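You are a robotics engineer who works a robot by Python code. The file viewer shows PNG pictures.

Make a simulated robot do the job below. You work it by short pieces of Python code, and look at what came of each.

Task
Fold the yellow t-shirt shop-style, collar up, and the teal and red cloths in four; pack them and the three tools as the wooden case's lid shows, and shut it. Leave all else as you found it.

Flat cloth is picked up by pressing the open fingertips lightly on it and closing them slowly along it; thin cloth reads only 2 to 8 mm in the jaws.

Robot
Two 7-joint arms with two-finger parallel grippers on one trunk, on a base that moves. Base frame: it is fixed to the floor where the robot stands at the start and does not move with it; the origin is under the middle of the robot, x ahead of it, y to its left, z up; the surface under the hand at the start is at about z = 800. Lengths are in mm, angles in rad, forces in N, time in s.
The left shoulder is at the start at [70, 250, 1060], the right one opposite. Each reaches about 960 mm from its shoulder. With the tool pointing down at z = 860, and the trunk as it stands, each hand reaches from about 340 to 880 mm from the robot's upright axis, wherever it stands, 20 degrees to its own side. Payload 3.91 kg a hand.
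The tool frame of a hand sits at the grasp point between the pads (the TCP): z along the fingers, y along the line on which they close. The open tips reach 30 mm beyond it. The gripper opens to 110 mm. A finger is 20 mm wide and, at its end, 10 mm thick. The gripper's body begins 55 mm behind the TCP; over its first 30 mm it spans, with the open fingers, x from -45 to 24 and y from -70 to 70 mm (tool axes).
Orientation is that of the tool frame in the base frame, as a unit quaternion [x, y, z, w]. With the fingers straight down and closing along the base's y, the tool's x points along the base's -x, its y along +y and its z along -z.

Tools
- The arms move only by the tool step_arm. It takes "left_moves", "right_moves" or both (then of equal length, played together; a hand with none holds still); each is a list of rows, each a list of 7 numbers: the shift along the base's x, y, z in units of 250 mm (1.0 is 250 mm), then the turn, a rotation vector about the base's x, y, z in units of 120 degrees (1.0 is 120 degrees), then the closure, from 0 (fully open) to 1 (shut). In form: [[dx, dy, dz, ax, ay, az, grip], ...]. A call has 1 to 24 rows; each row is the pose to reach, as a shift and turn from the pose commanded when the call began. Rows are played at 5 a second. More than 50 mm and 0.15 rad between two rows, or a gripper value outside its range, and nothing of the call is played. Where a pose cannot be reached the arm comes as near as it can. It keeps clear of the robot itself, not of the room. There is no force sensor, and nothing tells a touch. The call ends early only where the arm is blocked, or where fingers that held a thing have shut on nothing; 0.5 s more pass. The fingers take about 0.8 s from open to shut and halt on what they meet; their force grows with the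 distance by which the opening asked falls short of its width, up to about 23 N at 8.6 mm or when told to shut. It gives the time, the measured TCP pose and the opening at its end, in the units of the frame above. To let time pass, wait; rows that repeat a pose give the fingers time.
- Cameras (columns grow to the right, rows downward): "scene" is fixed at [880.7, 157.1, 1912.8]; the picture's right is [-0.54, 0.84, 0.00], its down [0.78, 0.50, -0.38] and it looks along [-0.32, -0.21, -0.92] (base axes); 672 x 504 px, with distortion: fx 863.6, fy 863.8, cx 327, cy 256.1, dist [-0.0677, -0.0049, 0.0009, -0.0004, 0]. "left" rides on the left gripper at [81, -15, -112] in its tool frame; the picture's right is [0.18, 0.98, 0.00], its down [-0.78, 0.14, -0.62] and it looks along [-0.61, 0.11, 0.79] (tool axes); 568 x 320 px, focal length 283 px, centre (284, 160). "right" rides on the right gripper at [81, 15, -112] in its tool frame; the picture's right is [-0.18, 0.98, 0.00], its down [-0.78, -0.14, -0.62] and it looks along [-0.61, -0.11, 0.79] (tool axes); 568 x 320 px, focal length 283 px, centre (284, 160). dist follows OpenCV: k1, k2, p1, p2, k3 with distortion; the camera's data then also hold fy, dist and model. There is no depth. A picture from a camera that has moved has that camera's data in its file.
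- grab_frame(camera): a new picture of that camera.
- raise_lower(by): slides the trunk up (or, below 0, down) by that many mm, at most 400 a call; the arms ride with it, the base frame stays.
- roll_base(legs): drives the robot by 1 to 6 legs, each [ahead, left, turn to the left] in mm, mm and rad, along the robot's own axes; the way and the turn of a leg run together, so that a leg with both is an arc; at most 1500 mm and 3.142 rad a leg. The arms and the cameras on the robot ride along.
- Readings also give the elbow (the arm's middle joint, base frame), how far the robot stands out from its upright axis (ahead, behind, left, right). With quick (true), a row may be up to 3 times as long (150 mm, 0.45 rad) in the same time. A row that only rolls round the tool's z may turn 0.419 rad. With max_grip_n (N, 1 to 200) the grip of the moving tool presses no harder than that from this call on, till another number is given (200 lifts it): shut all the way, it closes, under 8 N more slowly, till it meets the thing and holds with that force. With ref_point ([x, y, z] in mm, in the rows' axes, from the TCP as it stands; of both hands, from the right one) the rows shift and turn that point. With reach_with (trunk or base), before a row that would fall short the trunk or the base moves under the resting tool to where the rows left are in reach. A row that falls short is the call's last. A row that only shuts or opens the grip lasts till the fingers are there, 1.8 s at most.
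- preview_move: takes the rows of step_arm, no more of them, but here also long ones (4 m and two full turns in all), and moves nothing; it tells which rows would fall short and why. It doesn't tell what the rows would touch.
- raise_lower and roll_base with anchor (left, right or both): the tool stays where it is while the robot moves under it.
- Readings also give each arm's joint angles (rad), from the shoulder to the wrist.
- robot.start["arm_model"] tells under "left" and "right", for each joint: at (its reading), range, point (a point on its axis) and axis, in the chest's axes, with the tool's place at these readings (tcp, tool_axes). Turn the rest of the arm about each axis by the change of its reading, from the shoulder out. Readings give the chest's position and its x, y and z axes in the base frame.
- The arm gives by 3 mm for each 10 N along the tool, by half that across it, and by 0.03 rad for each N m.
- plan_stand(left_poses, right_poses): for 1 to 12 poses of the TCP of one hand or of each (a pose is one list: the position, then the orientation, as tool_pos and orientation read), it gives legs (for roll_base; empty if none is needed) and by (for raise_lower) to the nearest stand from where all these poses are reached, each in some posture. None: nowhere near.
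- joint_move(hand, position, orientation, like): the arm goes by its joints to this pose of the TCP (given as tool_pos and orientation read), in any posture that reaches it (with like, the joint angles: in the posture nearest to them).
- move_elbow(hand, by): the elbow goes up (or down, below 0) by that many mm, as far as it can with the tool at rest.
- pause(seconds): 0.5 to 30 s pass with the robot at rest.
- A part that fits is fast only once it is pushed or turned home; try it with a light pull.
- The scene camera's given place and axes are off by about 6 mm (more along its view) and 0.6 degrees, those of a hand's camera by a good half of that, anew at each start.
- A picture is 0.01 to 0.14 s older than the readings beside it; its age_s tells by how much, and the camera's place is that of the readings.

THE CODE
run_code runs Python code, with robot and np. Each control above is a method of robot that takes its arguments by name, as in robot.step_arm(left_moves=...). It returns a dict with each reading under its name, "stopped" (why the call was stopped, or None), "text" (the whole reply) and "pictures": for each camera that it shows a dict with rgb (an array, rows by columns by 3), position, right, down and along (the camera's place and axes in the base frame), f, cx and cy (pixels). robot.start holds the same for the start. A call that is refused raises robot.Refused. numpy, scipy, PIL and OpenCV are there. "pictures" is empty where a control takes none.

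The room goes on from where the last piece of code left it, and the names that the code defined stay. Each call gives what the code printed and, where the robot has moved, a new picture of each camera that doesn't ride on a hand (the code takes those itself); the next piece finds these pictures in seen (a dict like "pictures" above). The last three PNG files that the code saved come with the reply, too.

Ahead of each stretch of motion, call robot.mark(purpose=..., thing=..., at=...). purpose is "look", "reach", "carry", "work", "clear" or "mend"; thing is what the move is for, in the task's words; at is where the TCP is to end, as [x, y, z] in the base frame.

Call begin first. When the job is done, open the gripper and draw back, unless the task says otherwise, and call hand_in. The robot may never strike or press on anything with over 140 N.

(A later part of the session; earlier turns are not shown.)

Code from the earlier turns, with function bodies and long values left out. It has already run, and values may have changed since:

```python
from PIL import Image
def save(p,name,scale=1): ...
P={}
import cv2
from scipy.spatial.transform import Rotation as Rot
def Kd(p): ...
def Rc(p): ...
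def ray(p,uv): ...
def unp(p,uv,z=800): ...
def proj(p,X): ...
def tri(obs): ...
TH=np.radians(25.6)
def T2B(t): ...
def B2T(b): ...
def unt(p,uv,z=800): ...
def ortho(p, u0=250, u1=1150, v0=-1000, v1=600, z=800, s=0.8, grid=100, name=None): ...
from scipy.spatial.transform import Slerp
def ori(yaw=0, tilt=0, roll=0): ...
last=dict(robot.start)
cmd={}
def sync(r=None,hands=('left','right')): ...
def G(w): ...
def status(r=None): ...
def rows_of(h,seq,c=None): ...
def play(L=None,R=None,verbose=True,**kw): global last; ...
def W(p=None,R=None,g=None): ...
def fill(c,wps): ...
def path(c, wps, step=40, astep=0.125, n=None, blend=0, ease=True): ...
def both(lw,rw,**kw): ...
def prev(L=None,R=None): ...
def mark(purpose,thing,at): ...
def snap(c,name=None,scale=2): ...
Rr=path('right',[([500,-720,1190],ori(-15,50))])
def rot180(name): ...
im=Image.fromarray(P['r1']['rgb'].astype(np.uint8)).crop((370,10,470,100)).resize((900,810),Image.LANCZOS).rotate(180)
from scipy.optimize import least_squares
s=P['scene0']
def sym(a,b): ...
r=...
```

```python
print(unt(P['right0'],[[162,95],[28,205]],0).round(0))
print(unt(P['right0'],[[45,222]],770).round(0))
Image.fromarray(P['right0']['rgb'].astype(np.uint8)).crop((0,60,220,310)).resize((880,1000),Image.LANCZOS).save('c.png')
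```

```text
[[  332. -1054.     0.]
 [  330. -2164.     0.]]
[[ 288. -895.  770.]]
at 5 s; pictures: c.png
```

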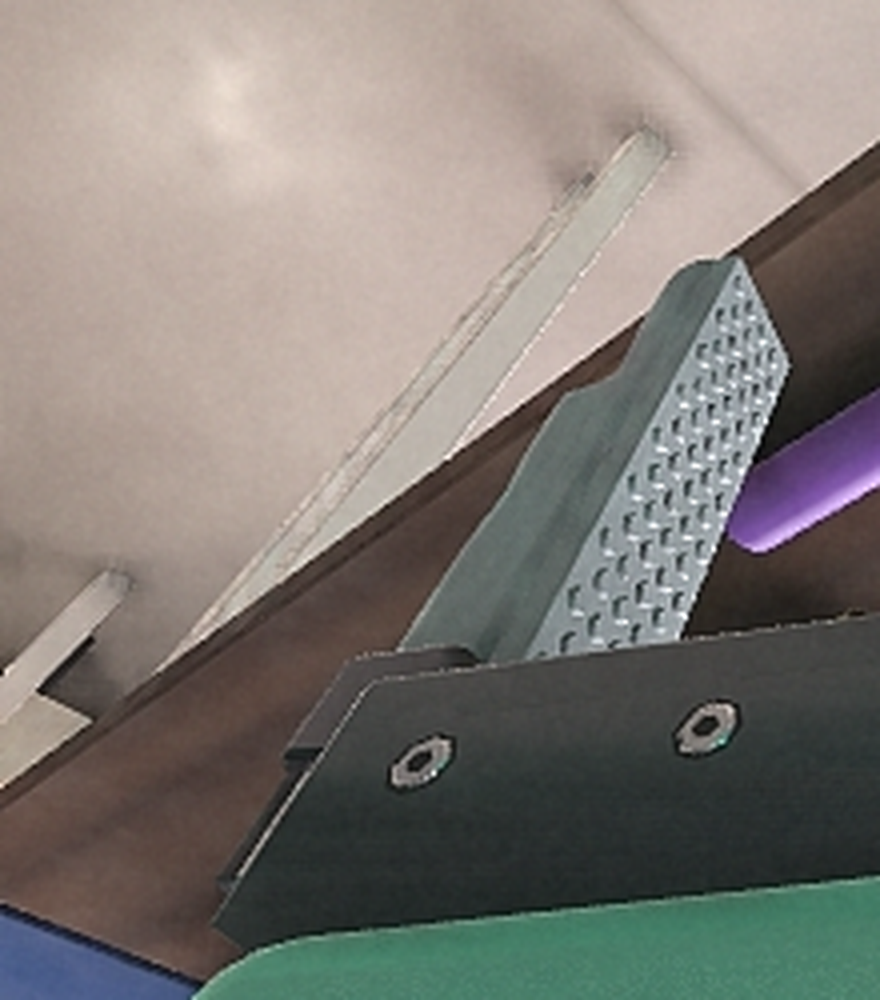

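```python
AM=robot.start['arm_model']
def fk(h,q):
    m=AM[h];Rm=np.eye(3);t=np.zeros(3);pts=[];axs=[]
    for i in range(7):
        a=np.array(m['axis'][i]);p=np.array(m['point'][i])
        pts.append(Rm@p+t);axs.append(Rm@a)
        Ri=Rot.from_rotvec(a/np.linalg.norm(a)*(q[i]-m['at'][i])).as_matrix()
        t=Rm@(p-Ri@p)+t;Rm=Rm@Ri
    return Rm@np.array(m['tcp'])+t,Rm@np.array(m['tool_axes']).T,np.array(pts),np.array(axs)
def chest_of(base,cz=1060):
    # base=(u,v,heading deg in table axes)
    Rb=Rot.from_euler('z',TH+np.radians(base[2])).as_matrix()
    return T2B([base[0],base[1],0])+Rb@[6,0,cz],Rb
def ik(h,p,Rm,base,q0,cz=1060,it=80):
    c,Rb=chest_of(base,cz);pt=Rb.T@(T2B(p)-c);Rt=Rb.T@Rm.as_matrix()
    q=np.array(q0,float);lim=np.array(AM[h]['range'])
    for k in range(it):
        x,Rx,pts,axs=fk(h,q)
        e=np.r_[(pt-x)/300,Rot.from_matrix(Rt@Rx.T).as_rotvec()]
        if np.linalg.norm(e)<1e-3: break
        J=np.r_[np.cross(axs,x-pts).T/300,axs.T]
        dq=J.T@np.linalg.solve(J@J.T+1e-3*np.eye(6),e)
        q=np.clip(q+dq*min(1,.3/np.abs(dq).max()),lim[:,0]+.02,lim[:,1]-.02)
    return q,np.linalg.norm(e[:3])*300,np.linalg.norm(e[3:]),B2T(c+Rb@pts[3])
QL=np.array(last['left_joint angles']);QRf=np.array(robot.start['right_joint angles']);QRn=QRf+[0,0,0,0,np.pi,-2*QRf[5],np.pi]
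def chk(h,q0,base,poses,cz=1060):
    q=q0
    for p,o in poses:
        q,e,a,el=ik(h,p,ori(*o),base,q,cz);print(h,p,o,'q',q.round(2),'err',round(e),round(a,2),'elb',el.round(0))
print(B2T(chest_of((-2,0,-25.7))[0]+chest_of((-2,0,-25.7))[1]@fk('right',last['right_joint angles'])[0]))
for q0 in (QRf,QRn):
    chk('right',q0,(-20,20,10),[([345,-15,830],(-90,)),([470,-15,950],(-90,)),([590,-15,830],(-90,0,30)),([530,-15,830],(0,)),([530,230,830],(0,0,-30))])
    chk('right',q0,(120,-20,10),[([915,-15,830],(-90,)),([650,-15,830],(-90,0,-30)),([710,-15,830],(0,)),([710,230,830],(0,0,-30))])
chk('left',QL,(-20,20,10),[([345,230,830],(-90,)),([590,230,830],(-90,0,30))])
chk('left',QL,(120,-20,10),[([915,230,830],(-90,)),([650,230,830],(-90,0,-30))])
```

```text
[ 493.56017336 -717.67119313 1198.99411882]
right [345, -15, 830] (-90,) q [ 1.58  0.61 -1.72  2.39 -1.67  1.47  0.39] err 0 0.0 elb [ 466. -363. 1061.]
right [470, -15, 950] (-90,) q [ 1.77  0.66 -1.58  2.06 -1.38  1.6  -0.  ] err 0 0.0 elb [ 450. -385. 1127.]
right [590, -15, 830] (-90, 0, 30) q [ 1.62  0.64 -1.81  2.   -2.16  1.37  0.07] err 0 0.0 elb [ 460. -376. 1073.]
right [530, -15, 830] (0,) q [ 1.74  0.61 -1.89  1.9  -1.51  1.32 -1.71] err 0 0.0 elb [ 461. -367. 1111.]
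right [530, 230, 830] (0, 0, -30) q [ 1.68 -0.28 -1.96  1.   -1.34  1.8  -1.76] err 0 0.0 elb [ 444.  -22. 1094.]
right [915, -15, 830] (-90,) q [ 1.54  0.23 -1.64  0.82 -1.54  1.5  -0.81] err 0 0.0 elb [ 635. -256. 1047.]
right [650, -15, 830] (-90, 0, -30) q [ 1.44  0.5  -1.56  1.59 -1.19  1.68 -0.28] err 0 0.0 elb [ 617. -362. 1014.]
right [710, -15, 830] (0,) q [ 1.47  0.53 -1.54  1.72 -1.66  1.56 -1.78] err 0 0.0 elb [ 615. -373. 1025.]
right [710, 230, 830] (0, 0, -30) q [ 1.49 -0.38 -1.68  0.56 -1.75  1.95 -1.99] err 38 0.05 elb [ 562.  -26. 1030.]
right [345, -15, 830] (-90,) q [ 0.83  0.45 -0.99  2.4   1.18 -1.99  2.98] err 33 0.43 elb [ 398. -323.  824.]
right [470, -15, 950] (-90,) q [ 1.33  0.57 -1.07  2.06  1.57 -1.99  2.98] err 0 0.2 elb [ 463. -354.  990.]
right [590, -15, 830] (-90, 0, 30) q [ 1.18  0.63 -1.29  2.    0.78 -1.66  2.97] err 0 0.0 elb [ 439. -377.  938.]
right [530, -15, 830] (0,) q [ 1.35  0.64 -1.42  1.9   1.42 -1.65  1.42] err 0 0.0 elb [ 454. -377.  994.]
right [530, 230, 830] (0, 0, -30) q [ 1.5  -0.24 -1.66  1.    1.47 -1.99  1.4 ] err 0 0.0 elb [ 452.  -35. 1032.]
right [915, -15, 830] (-90,) q [ 1.54  0.23 -1.64  0.82  1.6  -1.5   2.33] err 0 0.0 elb [ 635. -256. 1047.]
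right [650, -15, 830] (-90, 0, -30) q [ 1.44  0.5  -1.56  1.59  1.96 -1.68  2.86] err 0 0.0 elb [ 617. -362. 1014.]
right [710, -15, 830] (0,) q [ 1.47  0.53 -1.54  1.72  1.48 -1.56  1.37] err 0 0.0 elb [ 615. -373. 1025.]
right [710, 230, 830] (0, 0, -30) q [ 1.49 -0.38 -1.68  0.56  1.39 -1.95  1.15] err 38 0.06 elb [ 562.  -26. 1030.]
left [345, 230, 830] (-90,) q [ 1.58  0.76 -1.72  2.33  1.48 -1.46 -0.17] err 0 0.0 elb [ 262.  589. 1062.]
left [590, 230, 830] (-90, 0, 30) q [ 1.54  0.6  -1.71  1.86  1.01 -1.21 -0.36] err 0 0.0 elb [ 307.  545. 1048.]
left [915, 230, 830] (-90,) q [ 1.52 -0.06 -1.65  0.27  1.63 -1.51 -1.42] err 0 0.0 elb [ 547.  267. 1042.]
left [650, 230, 830] (-90, 0, -30) q [ 1.5   0.51 -1.64  1.46  1.9  -1.84 -0.76] err 0 0.0 elb [ 470.  475. 1035.]
at 5 s; pictures: none, as the robot has not moved
```

```python
def base_now():
    b=last['robot x, y, heading'];t=B2T([b[0],b[1],0]);return (t[0],t[1],np.degrees(b[2]-TH))
def drive(u,v,hd,anchor=None):
    # one arc leg (or straight leg) that ends at (u,v,hd) in table axes
    global last
    b=base_now();a=np.radians(hd-b[2]);h=np.radians(b[2])
    d=np.array([[np.cos(h),np.sin(h)],[-np.sin(h),np.cos(h)]])@[u-b[0],v-b[1]]
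    if abs(a)>1e-4:
        M=np.array([[np.sin(a),-(1-np.cos(a))],[1-np.cos(a),np.sin(a)]])/a; d=np.linalg.solve(M,d)
    kw={'anchor':anchor} if anchor else {}
    last=robot.roll_base(legs=[[float(d[0]),float(d[1]),float(a)]],**kw)
    sync(last);status()
mark('reach','teal cloth',[345,230,900])
drive(-10,10,3)
p=snap('left','l1',2.5);rot180('l1')
ortho(p,u0=250,u1=1150,v0=-400,v1=900,s=1,name='o1.png');
```

```text
left T [ 579.2  285.1 1001.3] ypr [ 3.4 -0.1  0. ] w 110.1 err [0. 0. 0.] q [ 1.87  0.79 -1.63  1.69  1.79 -1.69  0.91] elb [ 318.  548. 1143.]
right T [ 774.8 -385.3 1190.2] ypr [13.3 50.   0.3] w 110.1 err [0. 0. 0.] q [ 1.84  0.95 -1.3   1.31 -1.7   1.23 -2.95] elb [ 329. -537. 1131.]
t 6.7 base T [-4. 10.] hd 3.1 chest z 1058.6 stopped None
at 7 s; pictures: scene, l1.png, o1.png
```

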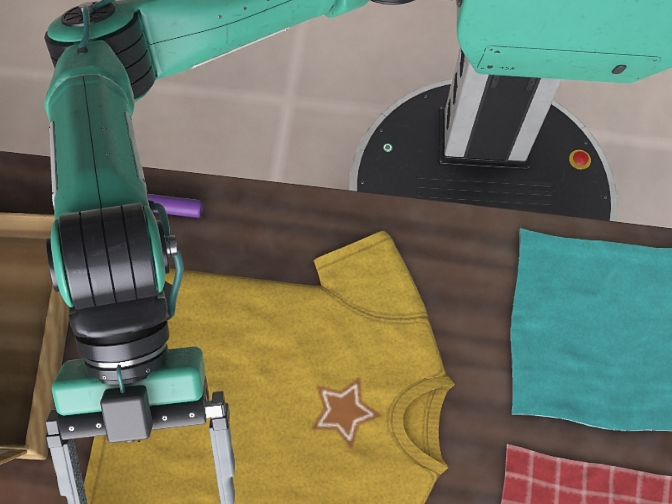

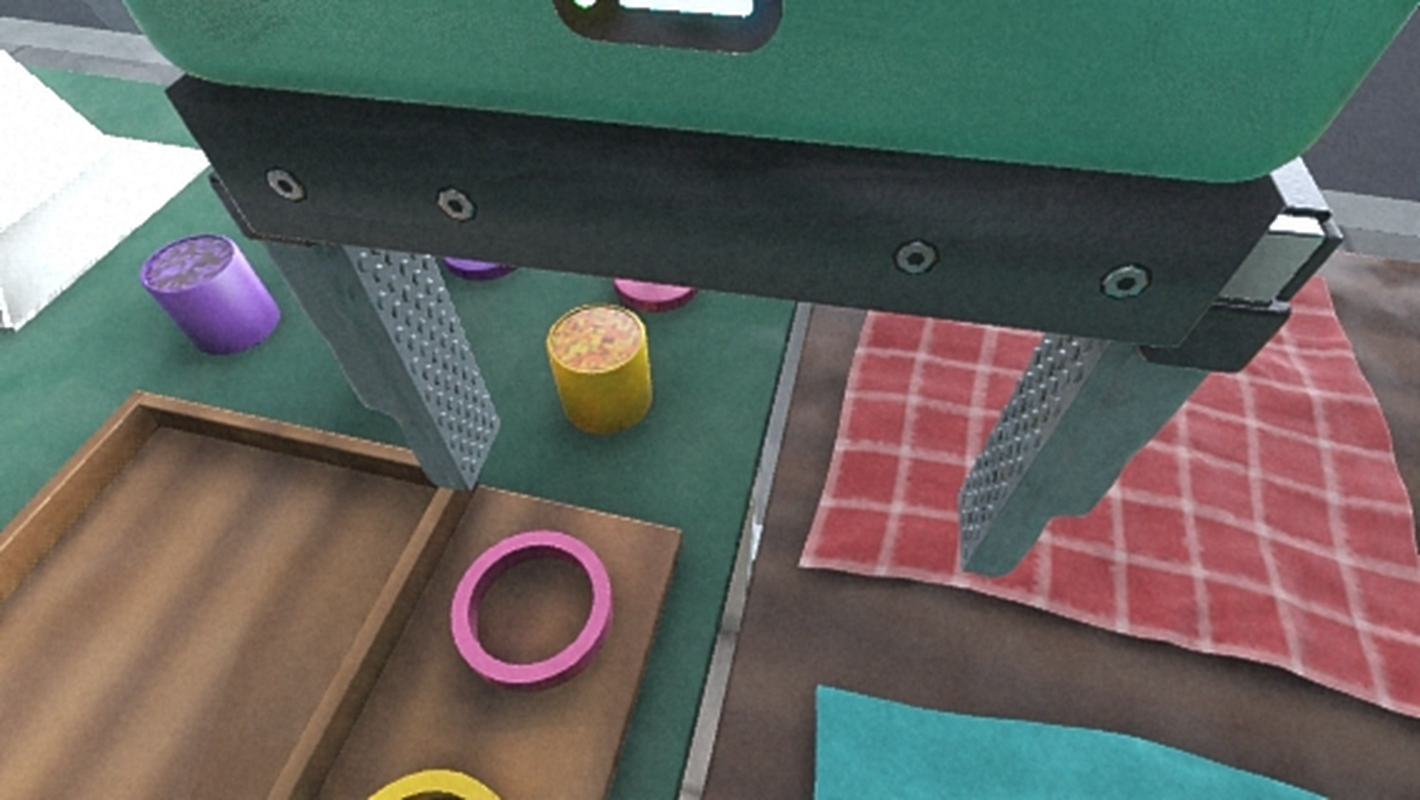

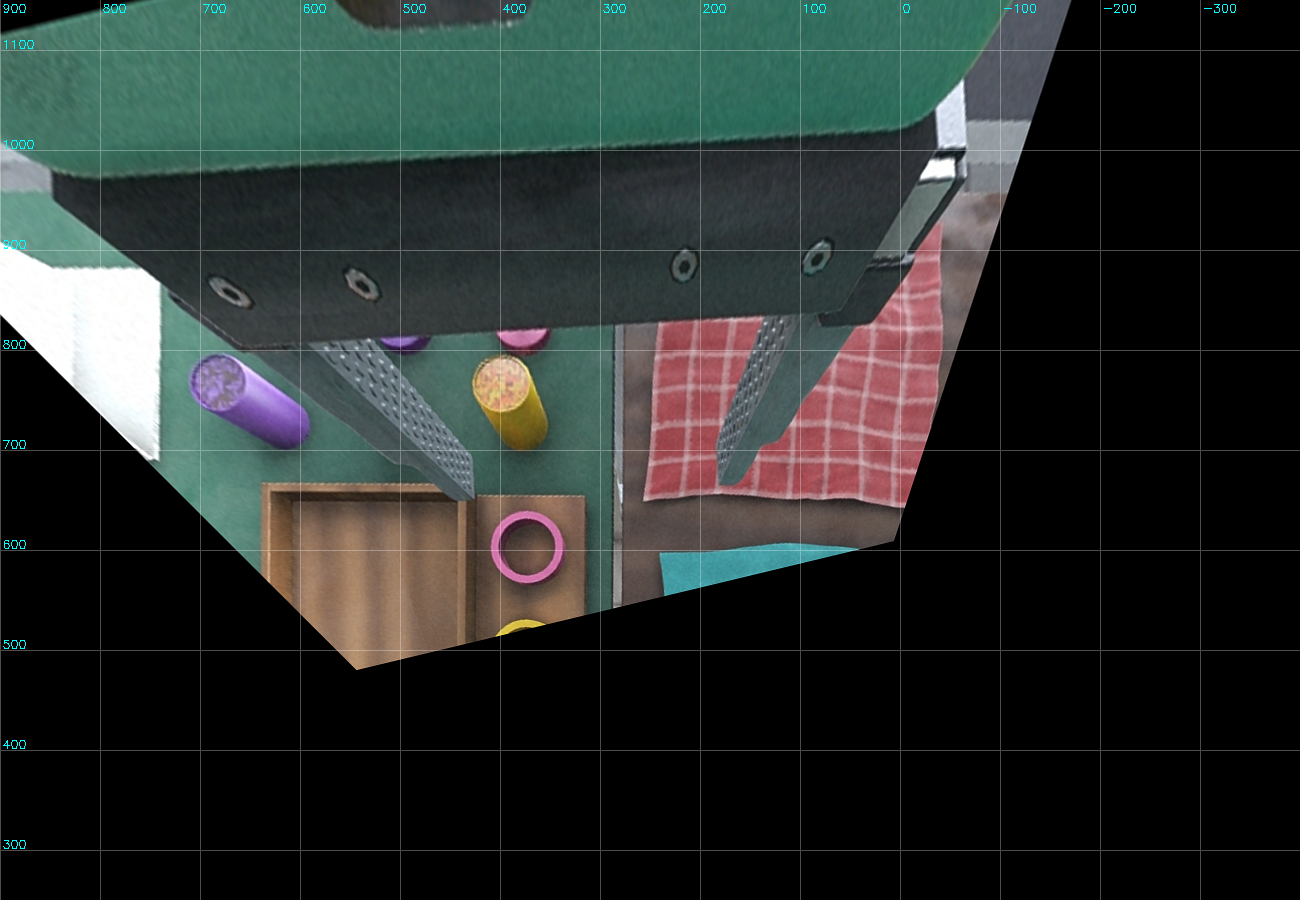

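```python
s=seen['scene'];P['s1']=s
print(unt(s,[[520,228.5],[512,414],[671,247],[671,430]]).round(0))
L,R=both([([355,218,905],ori(-90),G(40))],[([355,-12,905],ori(-90),G(40))],step=45,astep=.14)
print(len(L));prev(L,R)
mark('reach','teal cloth',[355,-12,905])
play(L,R)
pl=snap('left','l2');pr=snap('right','r3');rot180('l2');rot180('r3')
a=ortho(pl,u0=250,u1=500,v0=50,v1=350,s=2.2,grid=50);b=ortho(pr,u0=250,u1=500,v0=-200,v1=100,s=2.2,grid=50)
Image.fromarray(np.hstack([a,b])).save('o1.png')
```

```text
[[329. -32. 800.]
 [596. -30. 800.]
 [330. 183. 800.]
 [592. 178. 800.]]
16
every row is in reach
left T [354.  218.8 905.1] ypr [-90.1   0.2  -0.1] w 39.0 err [-1.   0.8  0.1] q [ 1.72  0.93 -1.6   2.43  1.7  -1.56 -0.12] elb [ 288.  584. 1097.]
right T [355.5 -10.8 905.4] ypr [-89.9   0.3  -0.2] w 39.8 err [0.5 1.2 0.4] q [ 1.64  0.44 -1.52  2.28 -1.47  1.6   0.32] elb [ 453. -368. 1087.]
t 11.4 base T [-4. 10.] hd 3.1 chest z 1059.2 stopped None
at 11 s; pictures: scene, l2.png, r3.png, o1.png
```

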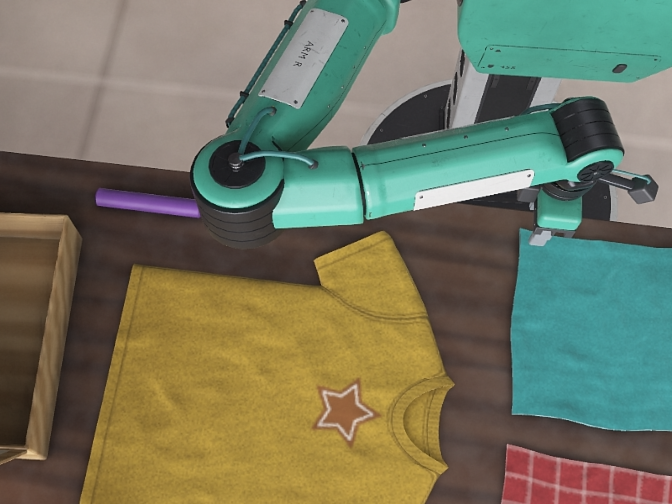

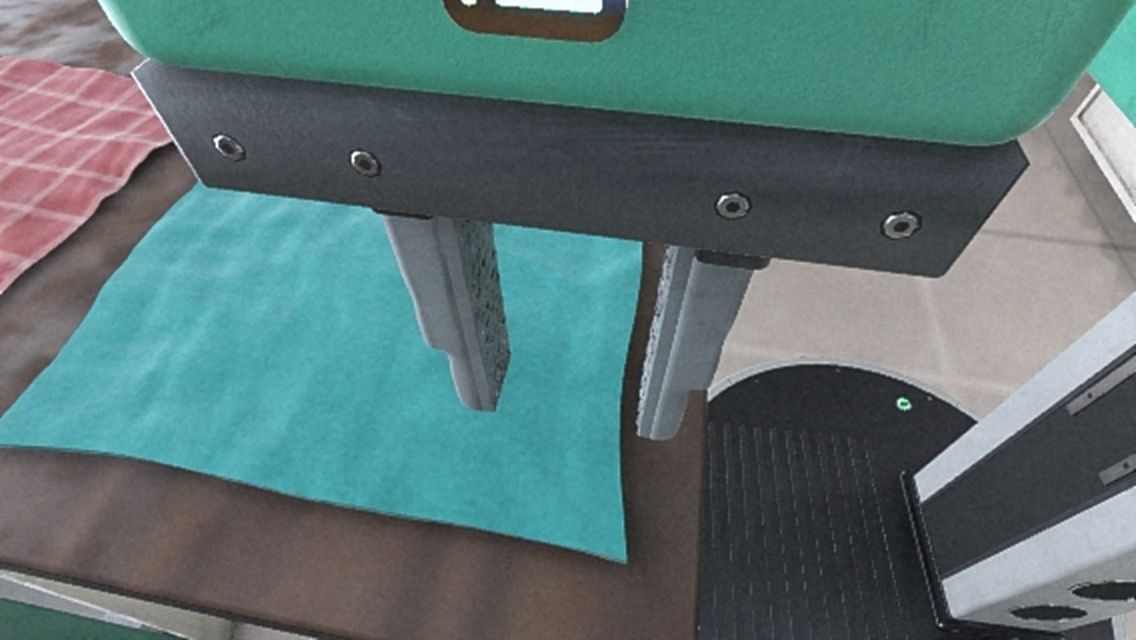

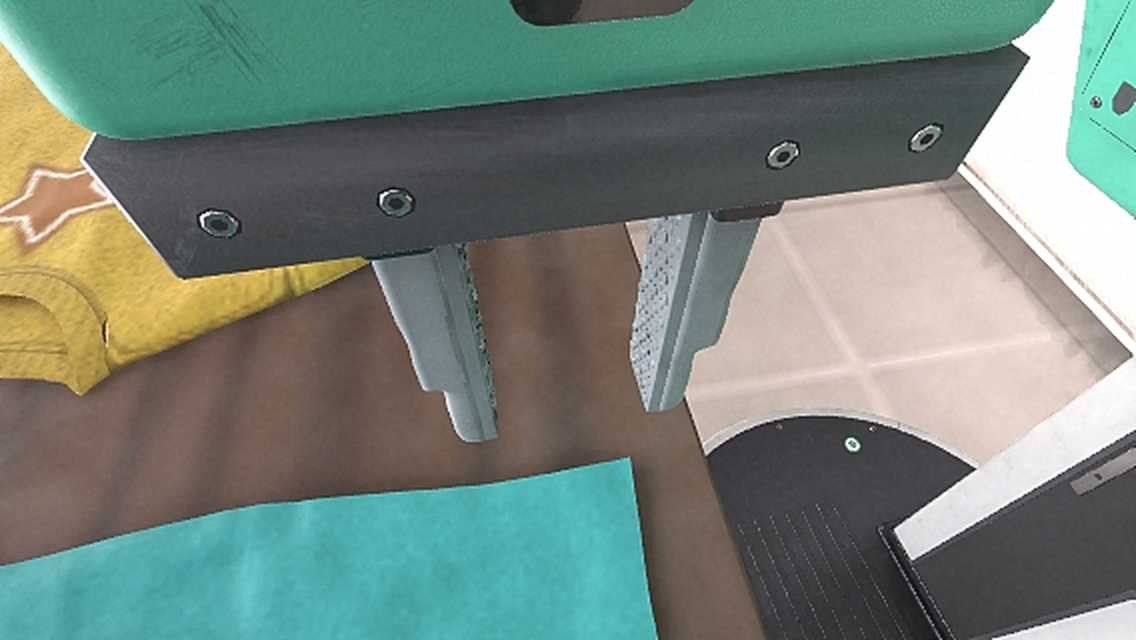

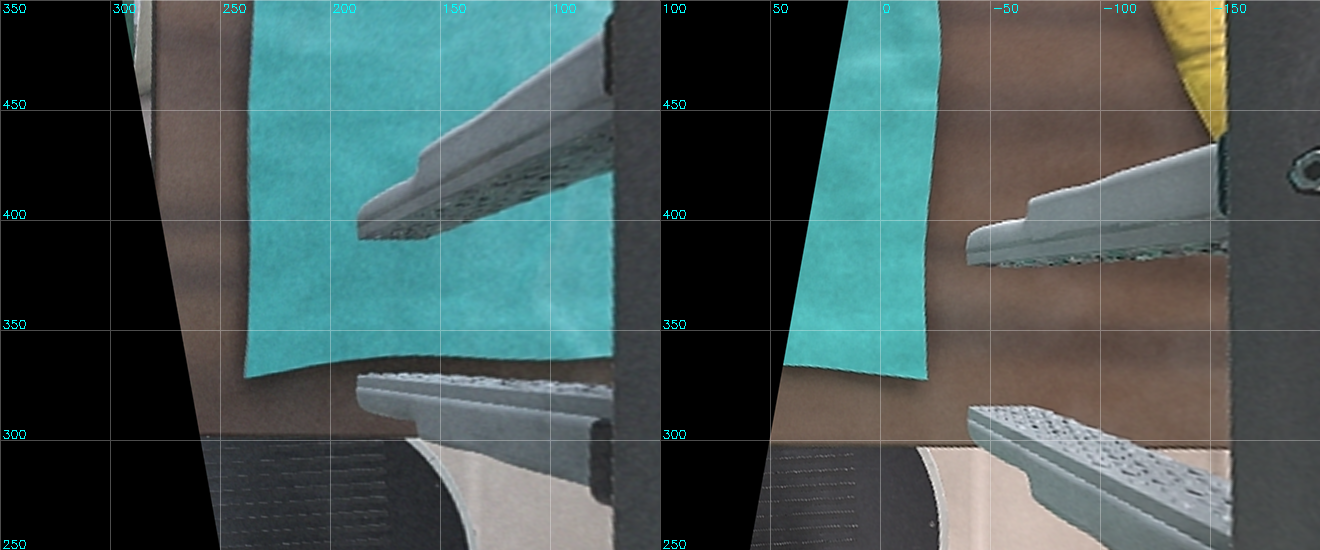

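```python
def toolpts(h,pts,r=None):
    r=r or last
    return np.array(r[h+'_tool_pos'])+Rot.from_quat(r[h+'_orientation']).apply(pts)
out=[]
for h,p in (('left',pl),('right',pr)):
    w=last[h+'_gripper_width']/2
    pts=[[sx*10,sy*w,30] for sx in(1,-1) for sy in (1,-1)]+[[10,sy*(w+10),30] for sy in (1,-1)]+[[10,sy*w,-40] for sy in (1,-1)]
    uv=proj(p,toolpts(h,pts));print(h,uv.round(1))
    im=cv2.resize(p['rgb'].astype(np.uint8)[80:220,200:380],None,fx=4,fy=4,interpolation=cv2.INTER_CUBIC)
    for q in uv: cv2.circle(im,(int((q[0]-200)*4),int((q[1]-80)*4)),2,(255,0,0),-1)
    out.append(im)
Image.fromarray(np.hstack(out)).save('c.png')
```

```text
left [[321.6 109.5]
 [252.   98.1]
 [313.  138.9]
 [248.3 129. ]
 [338.8 112.3]
 [233.5  95. ]
 [341.8 200.9]
 [234.3 187.1]]
right [[316.6 100.8]
 [245.8 112.5]
 [320.3 131.5]
 [254.4 141.6]
 [335.   97.7]
 [228.6 115.3]
 [335.1 190.8]
 [225.8 205. ]]
at 11 s; pictures: c.png
```

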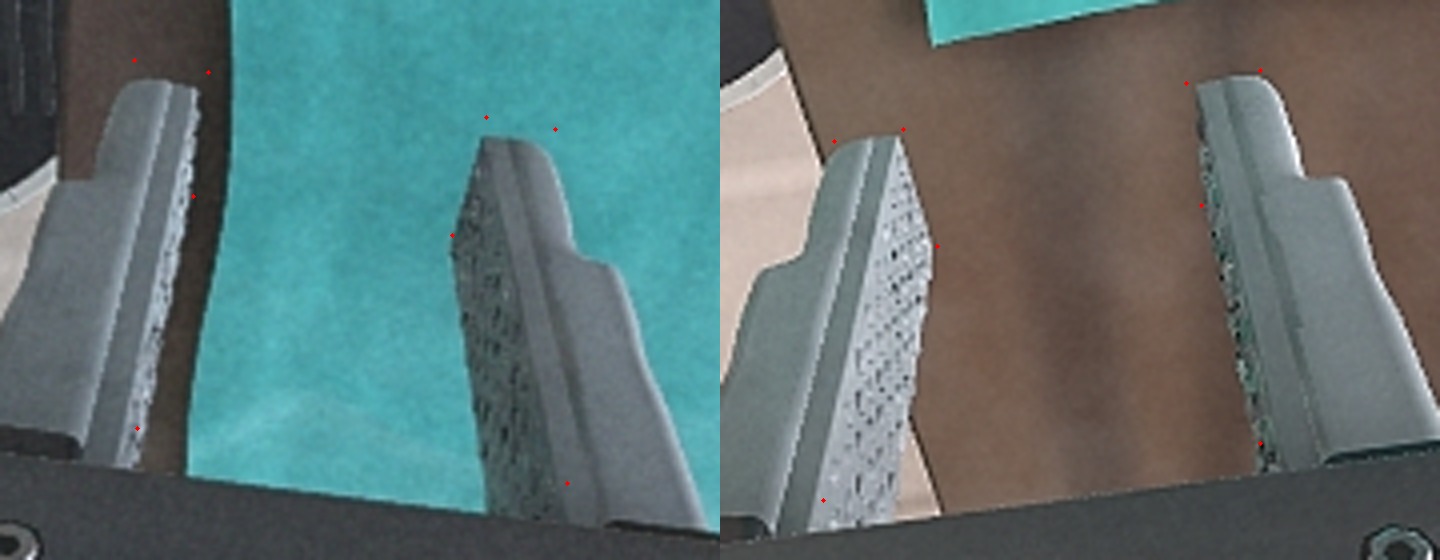

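```python
mark('reach','teal cloth',[354,-5,830])
L,R=both([([356,219,850],),],[([354,-5,850],)],n=2)
L+= [W([356,219,z],ori(-90),G(40)) for z in (838,833,830)]
R+= [W([354,-5,z],ori(-90),G(40)) for z in (838,833,830)]
play(L,R)
pl=snap('left','l3');pr=snap('right','r4');rot180('l3');rot180('r4')
```

```text
left T [355.  219.5 832.5] ypr [-90.1   0.2  -0. ] w 39.0 err [-1.   0.5  2.5] q [ 1.57  0.93 -1.7   2.43  1.47 -1.48 -0.12] elb [ 291.  584. 1056.]
right T [353.6  -4.  831.2] ypr [-89.9   0.2  -0.1] w 39.8 err [-0.4  1.   1.2] q [ 1.52  0.41 -1.64  2.27 -1.66  1.53  0.34] elb [ 456. -359. 1040.]
t 12.7 base T [-4. 10.] hd 3.1 chest z 1059.5 stopped None
at 13 s; pictures: scene, l3.png, r4.png
```

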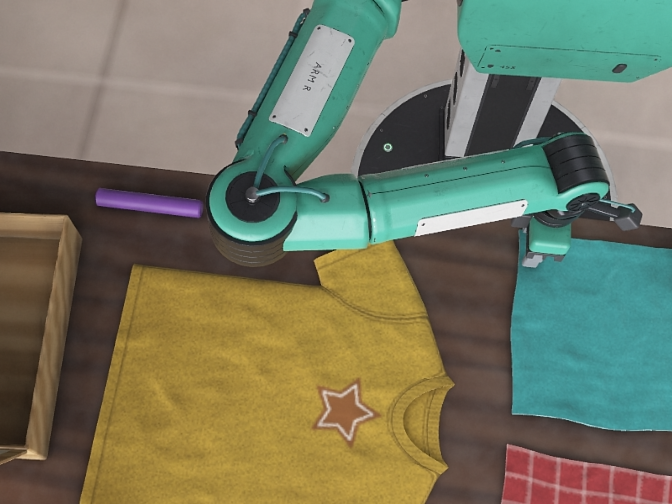

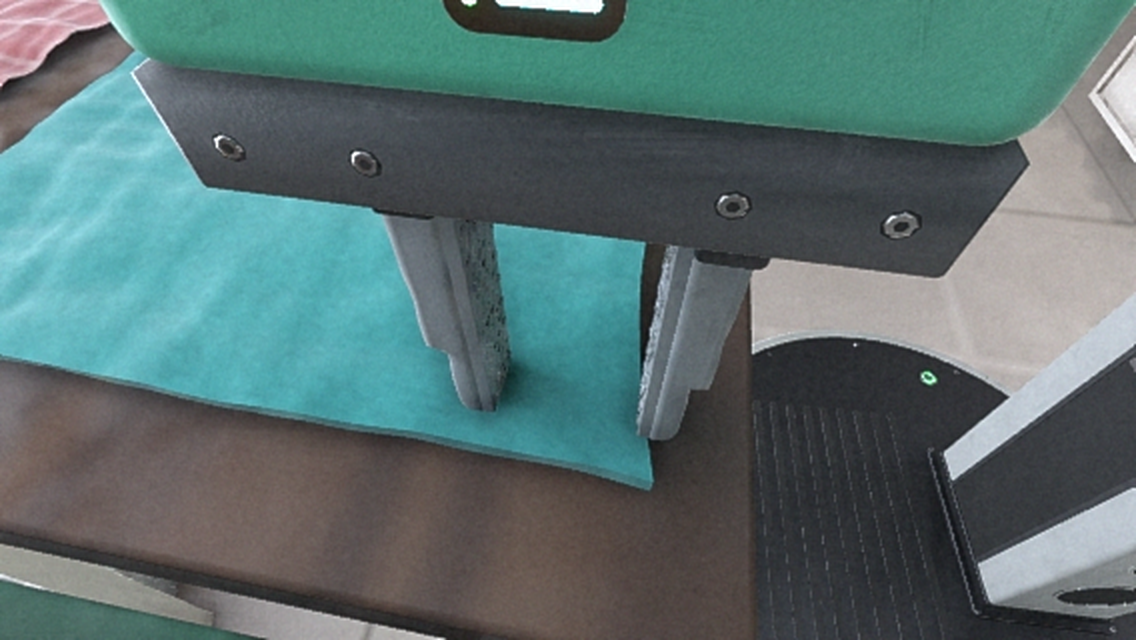

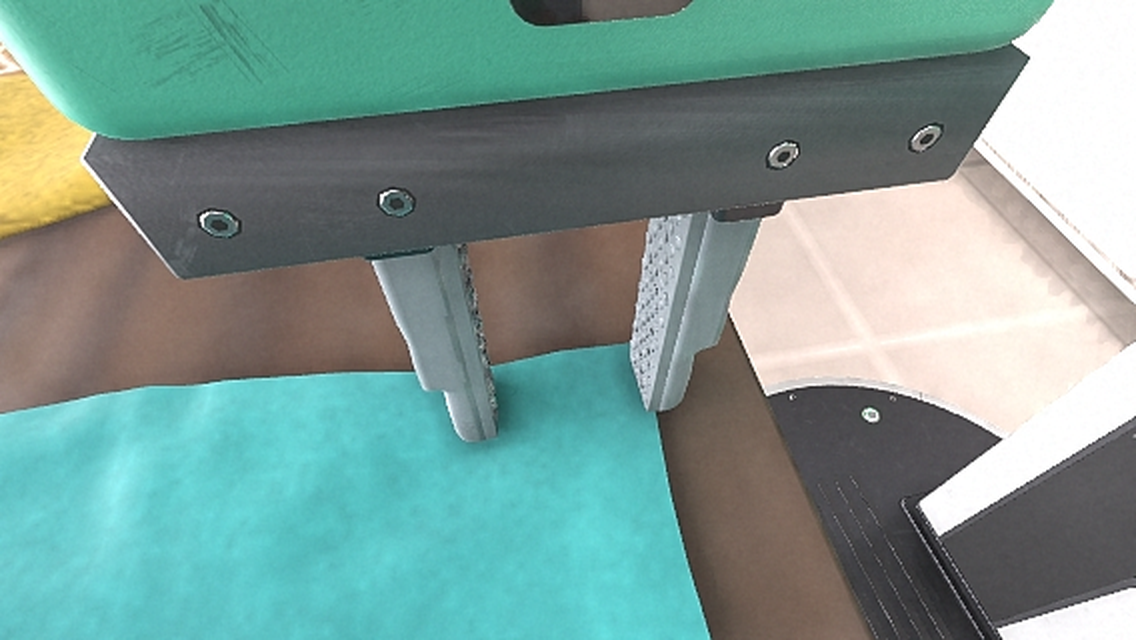

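```python
mark('work','teal cloth',[364,-5,865])
def closing(h,w0,n=6):
    p,Rm,g=cmd[h]; return [(p,Rm,G(w)) for w in np.linspace(w0,0,n+1)[1:]]+[(p,Rm,1.)]
play(closing('left',40),closing('right',40))
pl=snap('left','l3');pr=snap('right','r4');rot180('l3');rot180('r4')
```

```text
left T [355.1 219.6 832.7] ypr [-90.1   0.3   0.4] w 7.0 err [-0.9  0.6  2.7] q [ 1.57  0.93 -1.7   2.44  1.46 -1.48 -0.11] elb [ 290.  584. 1056.]
right T [353.8  -4.3 831.3] ypr [-89.8   0.1  -0.2] w 4.2 err [-0.2  0.7  1.3] q [ 1.52  0.41 -1.64  2.27 -1.66  1.53  0.34] elb [ 456. -359. 1040.]
t 19.9 base T [-4. 10.] hd 3.1 chest z 1059.3 stopped None
at 20 s; pictures: scene, l3.png, r4.png
```

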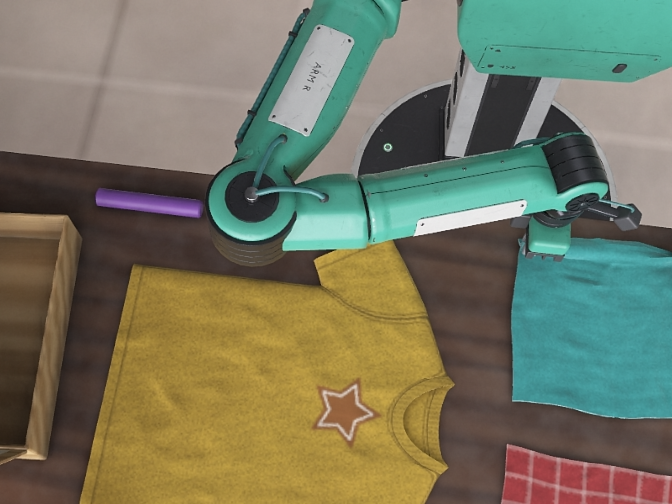

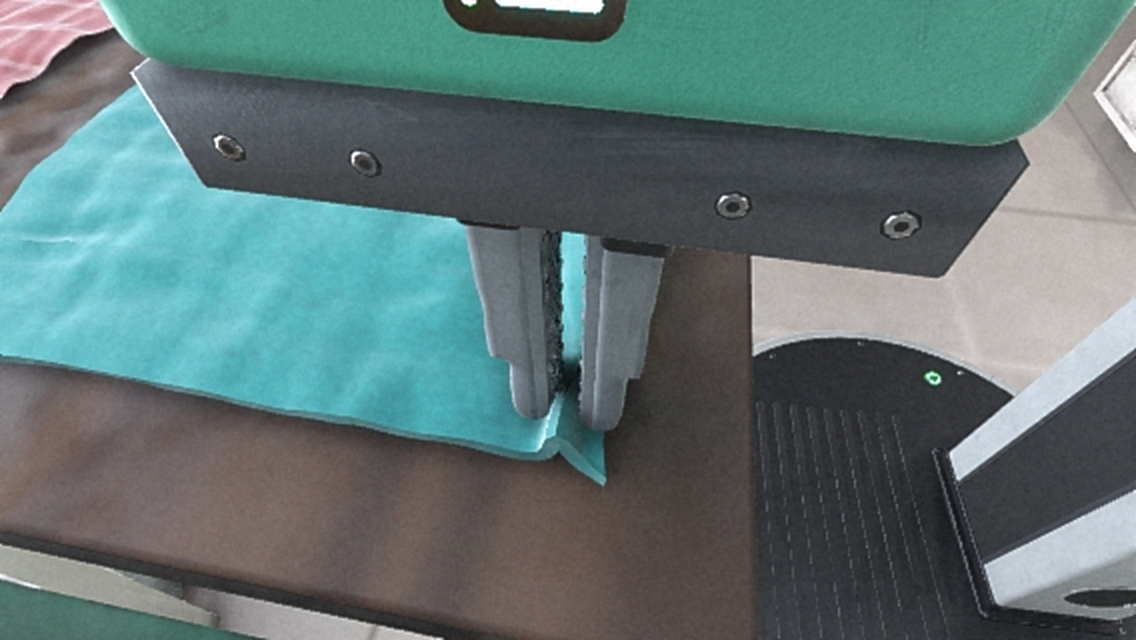

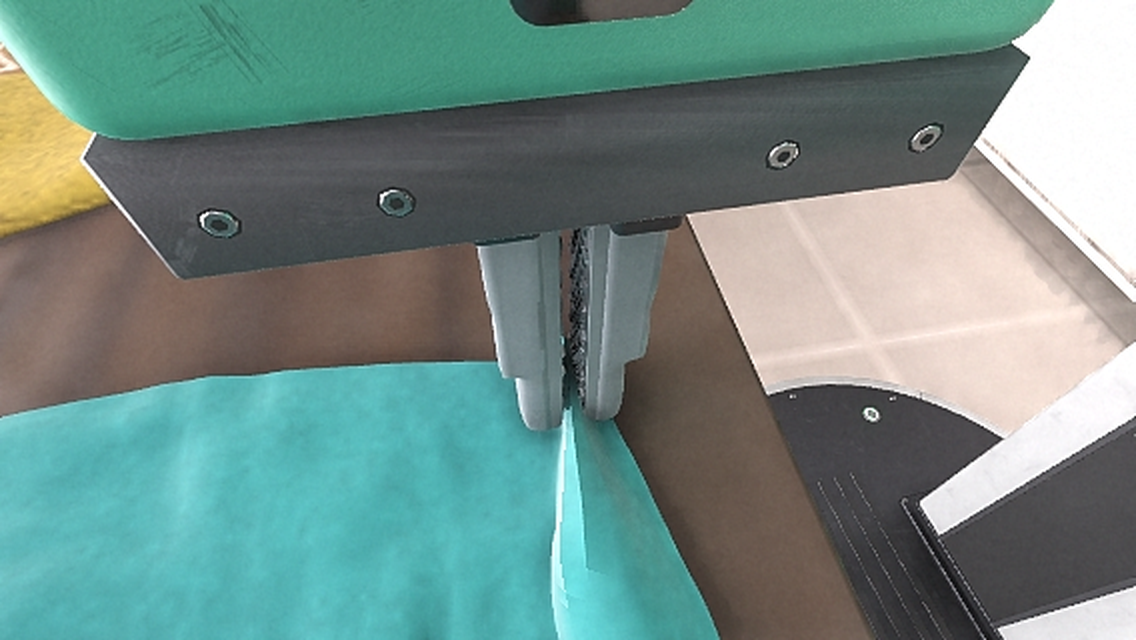

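```python
def tip2tcp(tip,Rm): return np.array(tip,float)-B2T(Rm.apply([0,0,30.]))
def tip_of(c): return c[0]+B2T(c[1].apply([0,0,30.]))
def arc(h,end,height,R1,n,g=1.):
    a=tip_of(cmd[h]);b=np.array(end,float);sl=Slerp([0,1],Rot.concatenate([cmd[h][1],R1]));out=[]
    for t in np.arange(1,n+1)/n:
        th=np.pi*t;s_=(1-np.cos(th))/2
        s2=.5*s_+.5*t
        p=a+(b-a)*s2+np.array([0,0,height*np.sin(th)**.9 if t<1 else 0])
        Rm=sl(np.clip((t-.2)/.8,0,1));out.append((tip2tcp(p,Rm),Rm,g))
    return out
print(unt(seen['scene'],[[513,401],[671,418]]).round(0))
L=arc('left',[537,219,818],62,ori(-90,0,-30),12);R=arc('right',[537,-5,818],62,ori(-90,0,-30),12)
prev(L,R)
mark('work','teal cloth',R[-1][0])
play(L,R)
pl=snap('left','l3');pr=snap('right','r4');rot180('l3');rot180('r4')
```

```text
[[579. -30. 800.]
 [576. 179. 800.]]
every row is in reach
left T [550.5 219.5 844.6] ypr [-90.1  -0.1 -30. ] w 4.0 err [-1.5  0.5  0.6] q [ 1.55  0.58 -1.66  1.48  1.96 -1.81 -0.69] elb [ 385.  483. 1050.]
right T [551.2  -4.2 844.4] ypr [-89.9  -0.2 -30. ] w 4.0 err [-0.8  0.8  0.4] q [ 1.46  0.34 -1.52  1.4  -1.2   1.78 -0.4 ] elb [ 462. -329. 1017.]
t 22.9 base T [-4. 10.] hd 3.1 chest z 1058.9 stopped None
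at 23 s; pictures: scene, l3.png, r4.png
```

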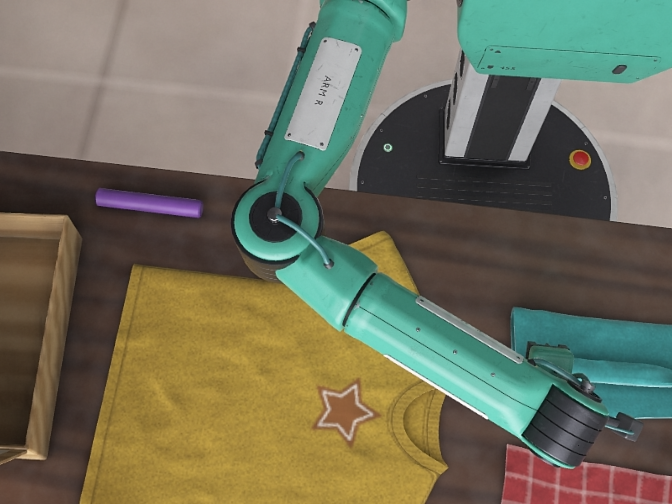

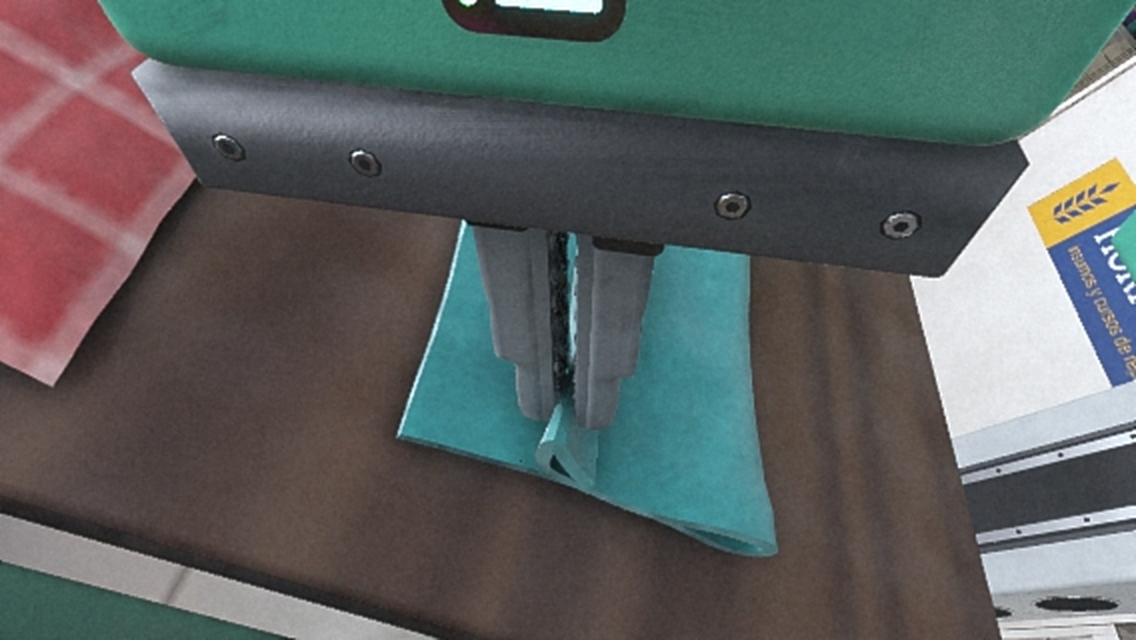

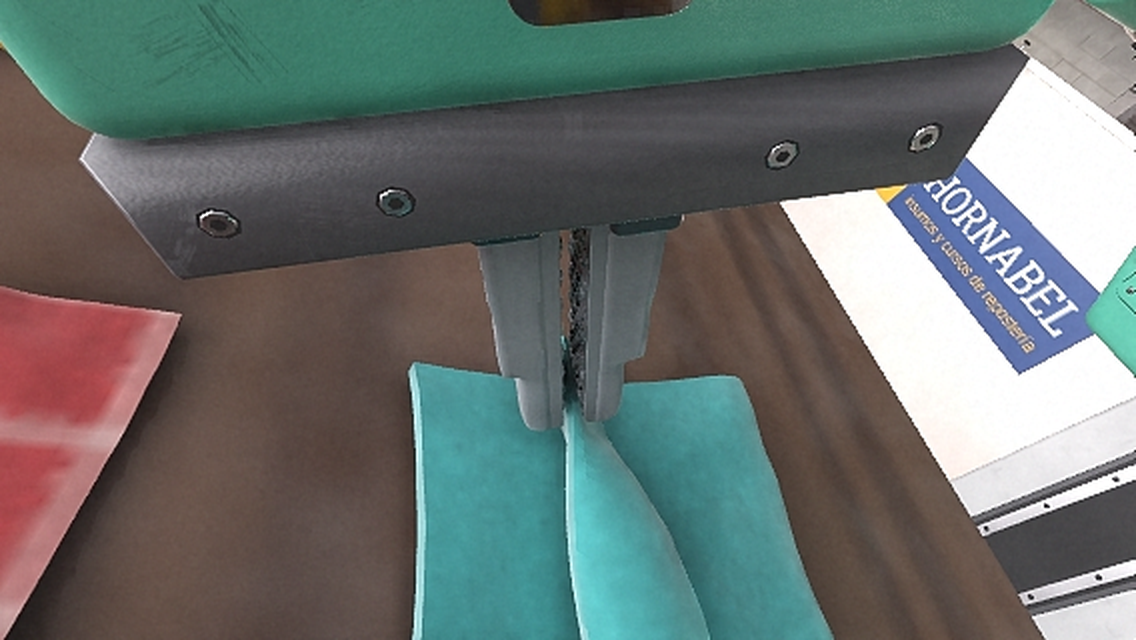

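```python
mark('clear','teal cloth',[545,-5,848])
o=ori(-90,0,-12)
L,R=both([(tip2tcp([537,219,820],o),o,G(70))],[(tip2tcp([537,-5,820],o),o,G(70))],n=3)
play(L,R)
pl=snap('left','l3');pr=snap('right','r4');rot180('l3');rot180('r4')
```

```text
left T [541.6 219.4 849.8] ypr [-90.2   0.1 -12.3] w 70.1 err [-1.7  0.4  0.5] q [ 1.6   0.69 -1.66  1.73  1.76 -1.61 -0.58] elb [ 360.  517. 1066.]
right T [543.1  -3.9 850.2] ypr [-89.8  -0.2 -12.3] w 70.2 err [-0.1  1.1  0.9] q [ 1.53  0.4  -1.57  1.64 -1.4   1.61 -0.28] elb [ 457. -356. 1043.]
t 24.7 base T [-4. 10.] hd 3.1 chest z 1057.0 stopped None
at 25 s; pictures: scene, l3.png, r4.png
```

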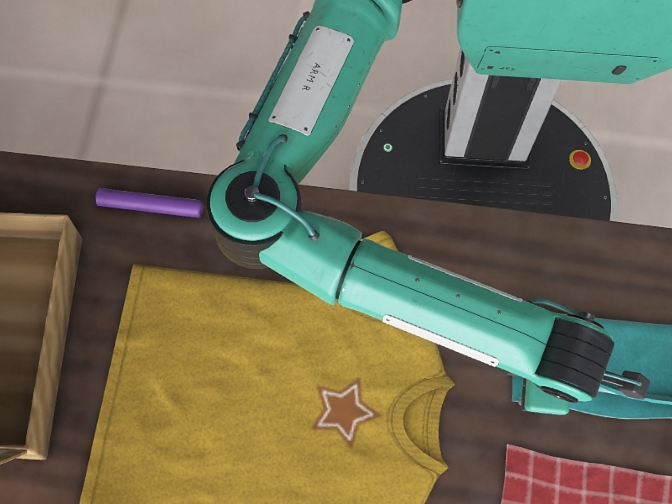

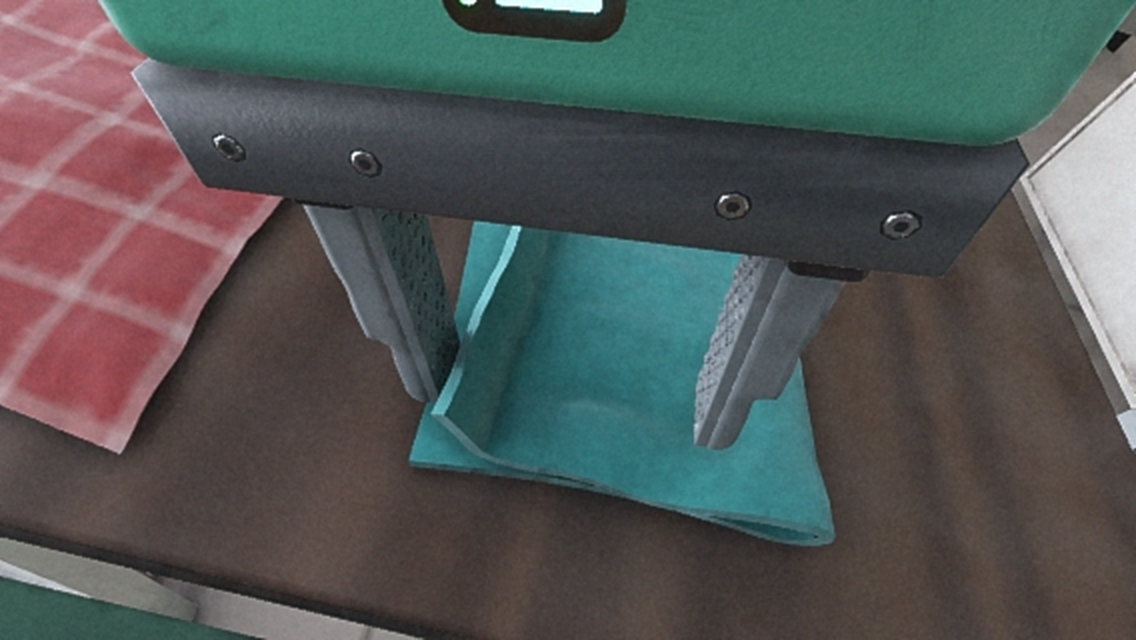

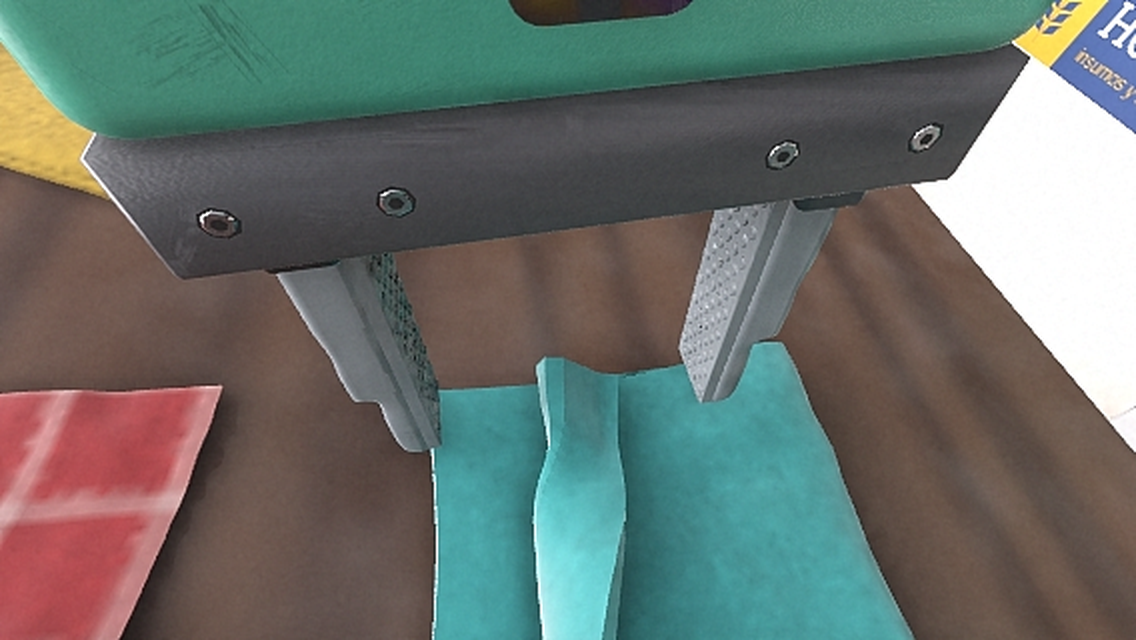

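```python
mark('clear','teal cloth',[570,200,910])
L=path('left',[([570,219,865],ori(-90)),([570,200,910],ori(-90),G(50))],n=4,blend=10)
play(L=L)
pl=snap('left','l3');pr=snap('right','r4');rot180('l3');rot180('r4')
```

```text
left T [568.2 201.2 910.4] ypr [-90.2  -0.   -0.2] w 49.8 err [-1.8  1.2  0.4] q [ 1.7   0.67 -1.62  1.77  1.68 -1.58 -0.52] elb [ 361.  511. 1099.]
right T [543.3  -3.8 850.2] ypr [-89.8  -0.2 -12.3] w 70.2 err [0.  1.2 0.9] q [ 1.53  0.4  -1.57  1.64 -1.4   1.62 -0.28] elb [ 457. -356. 1043.]
t 26.0 base T [-4. 10.] hd 3.1 chest z 1056.6 stopped None
at 26 s; pictures: scene, l3.png, r4.png
```

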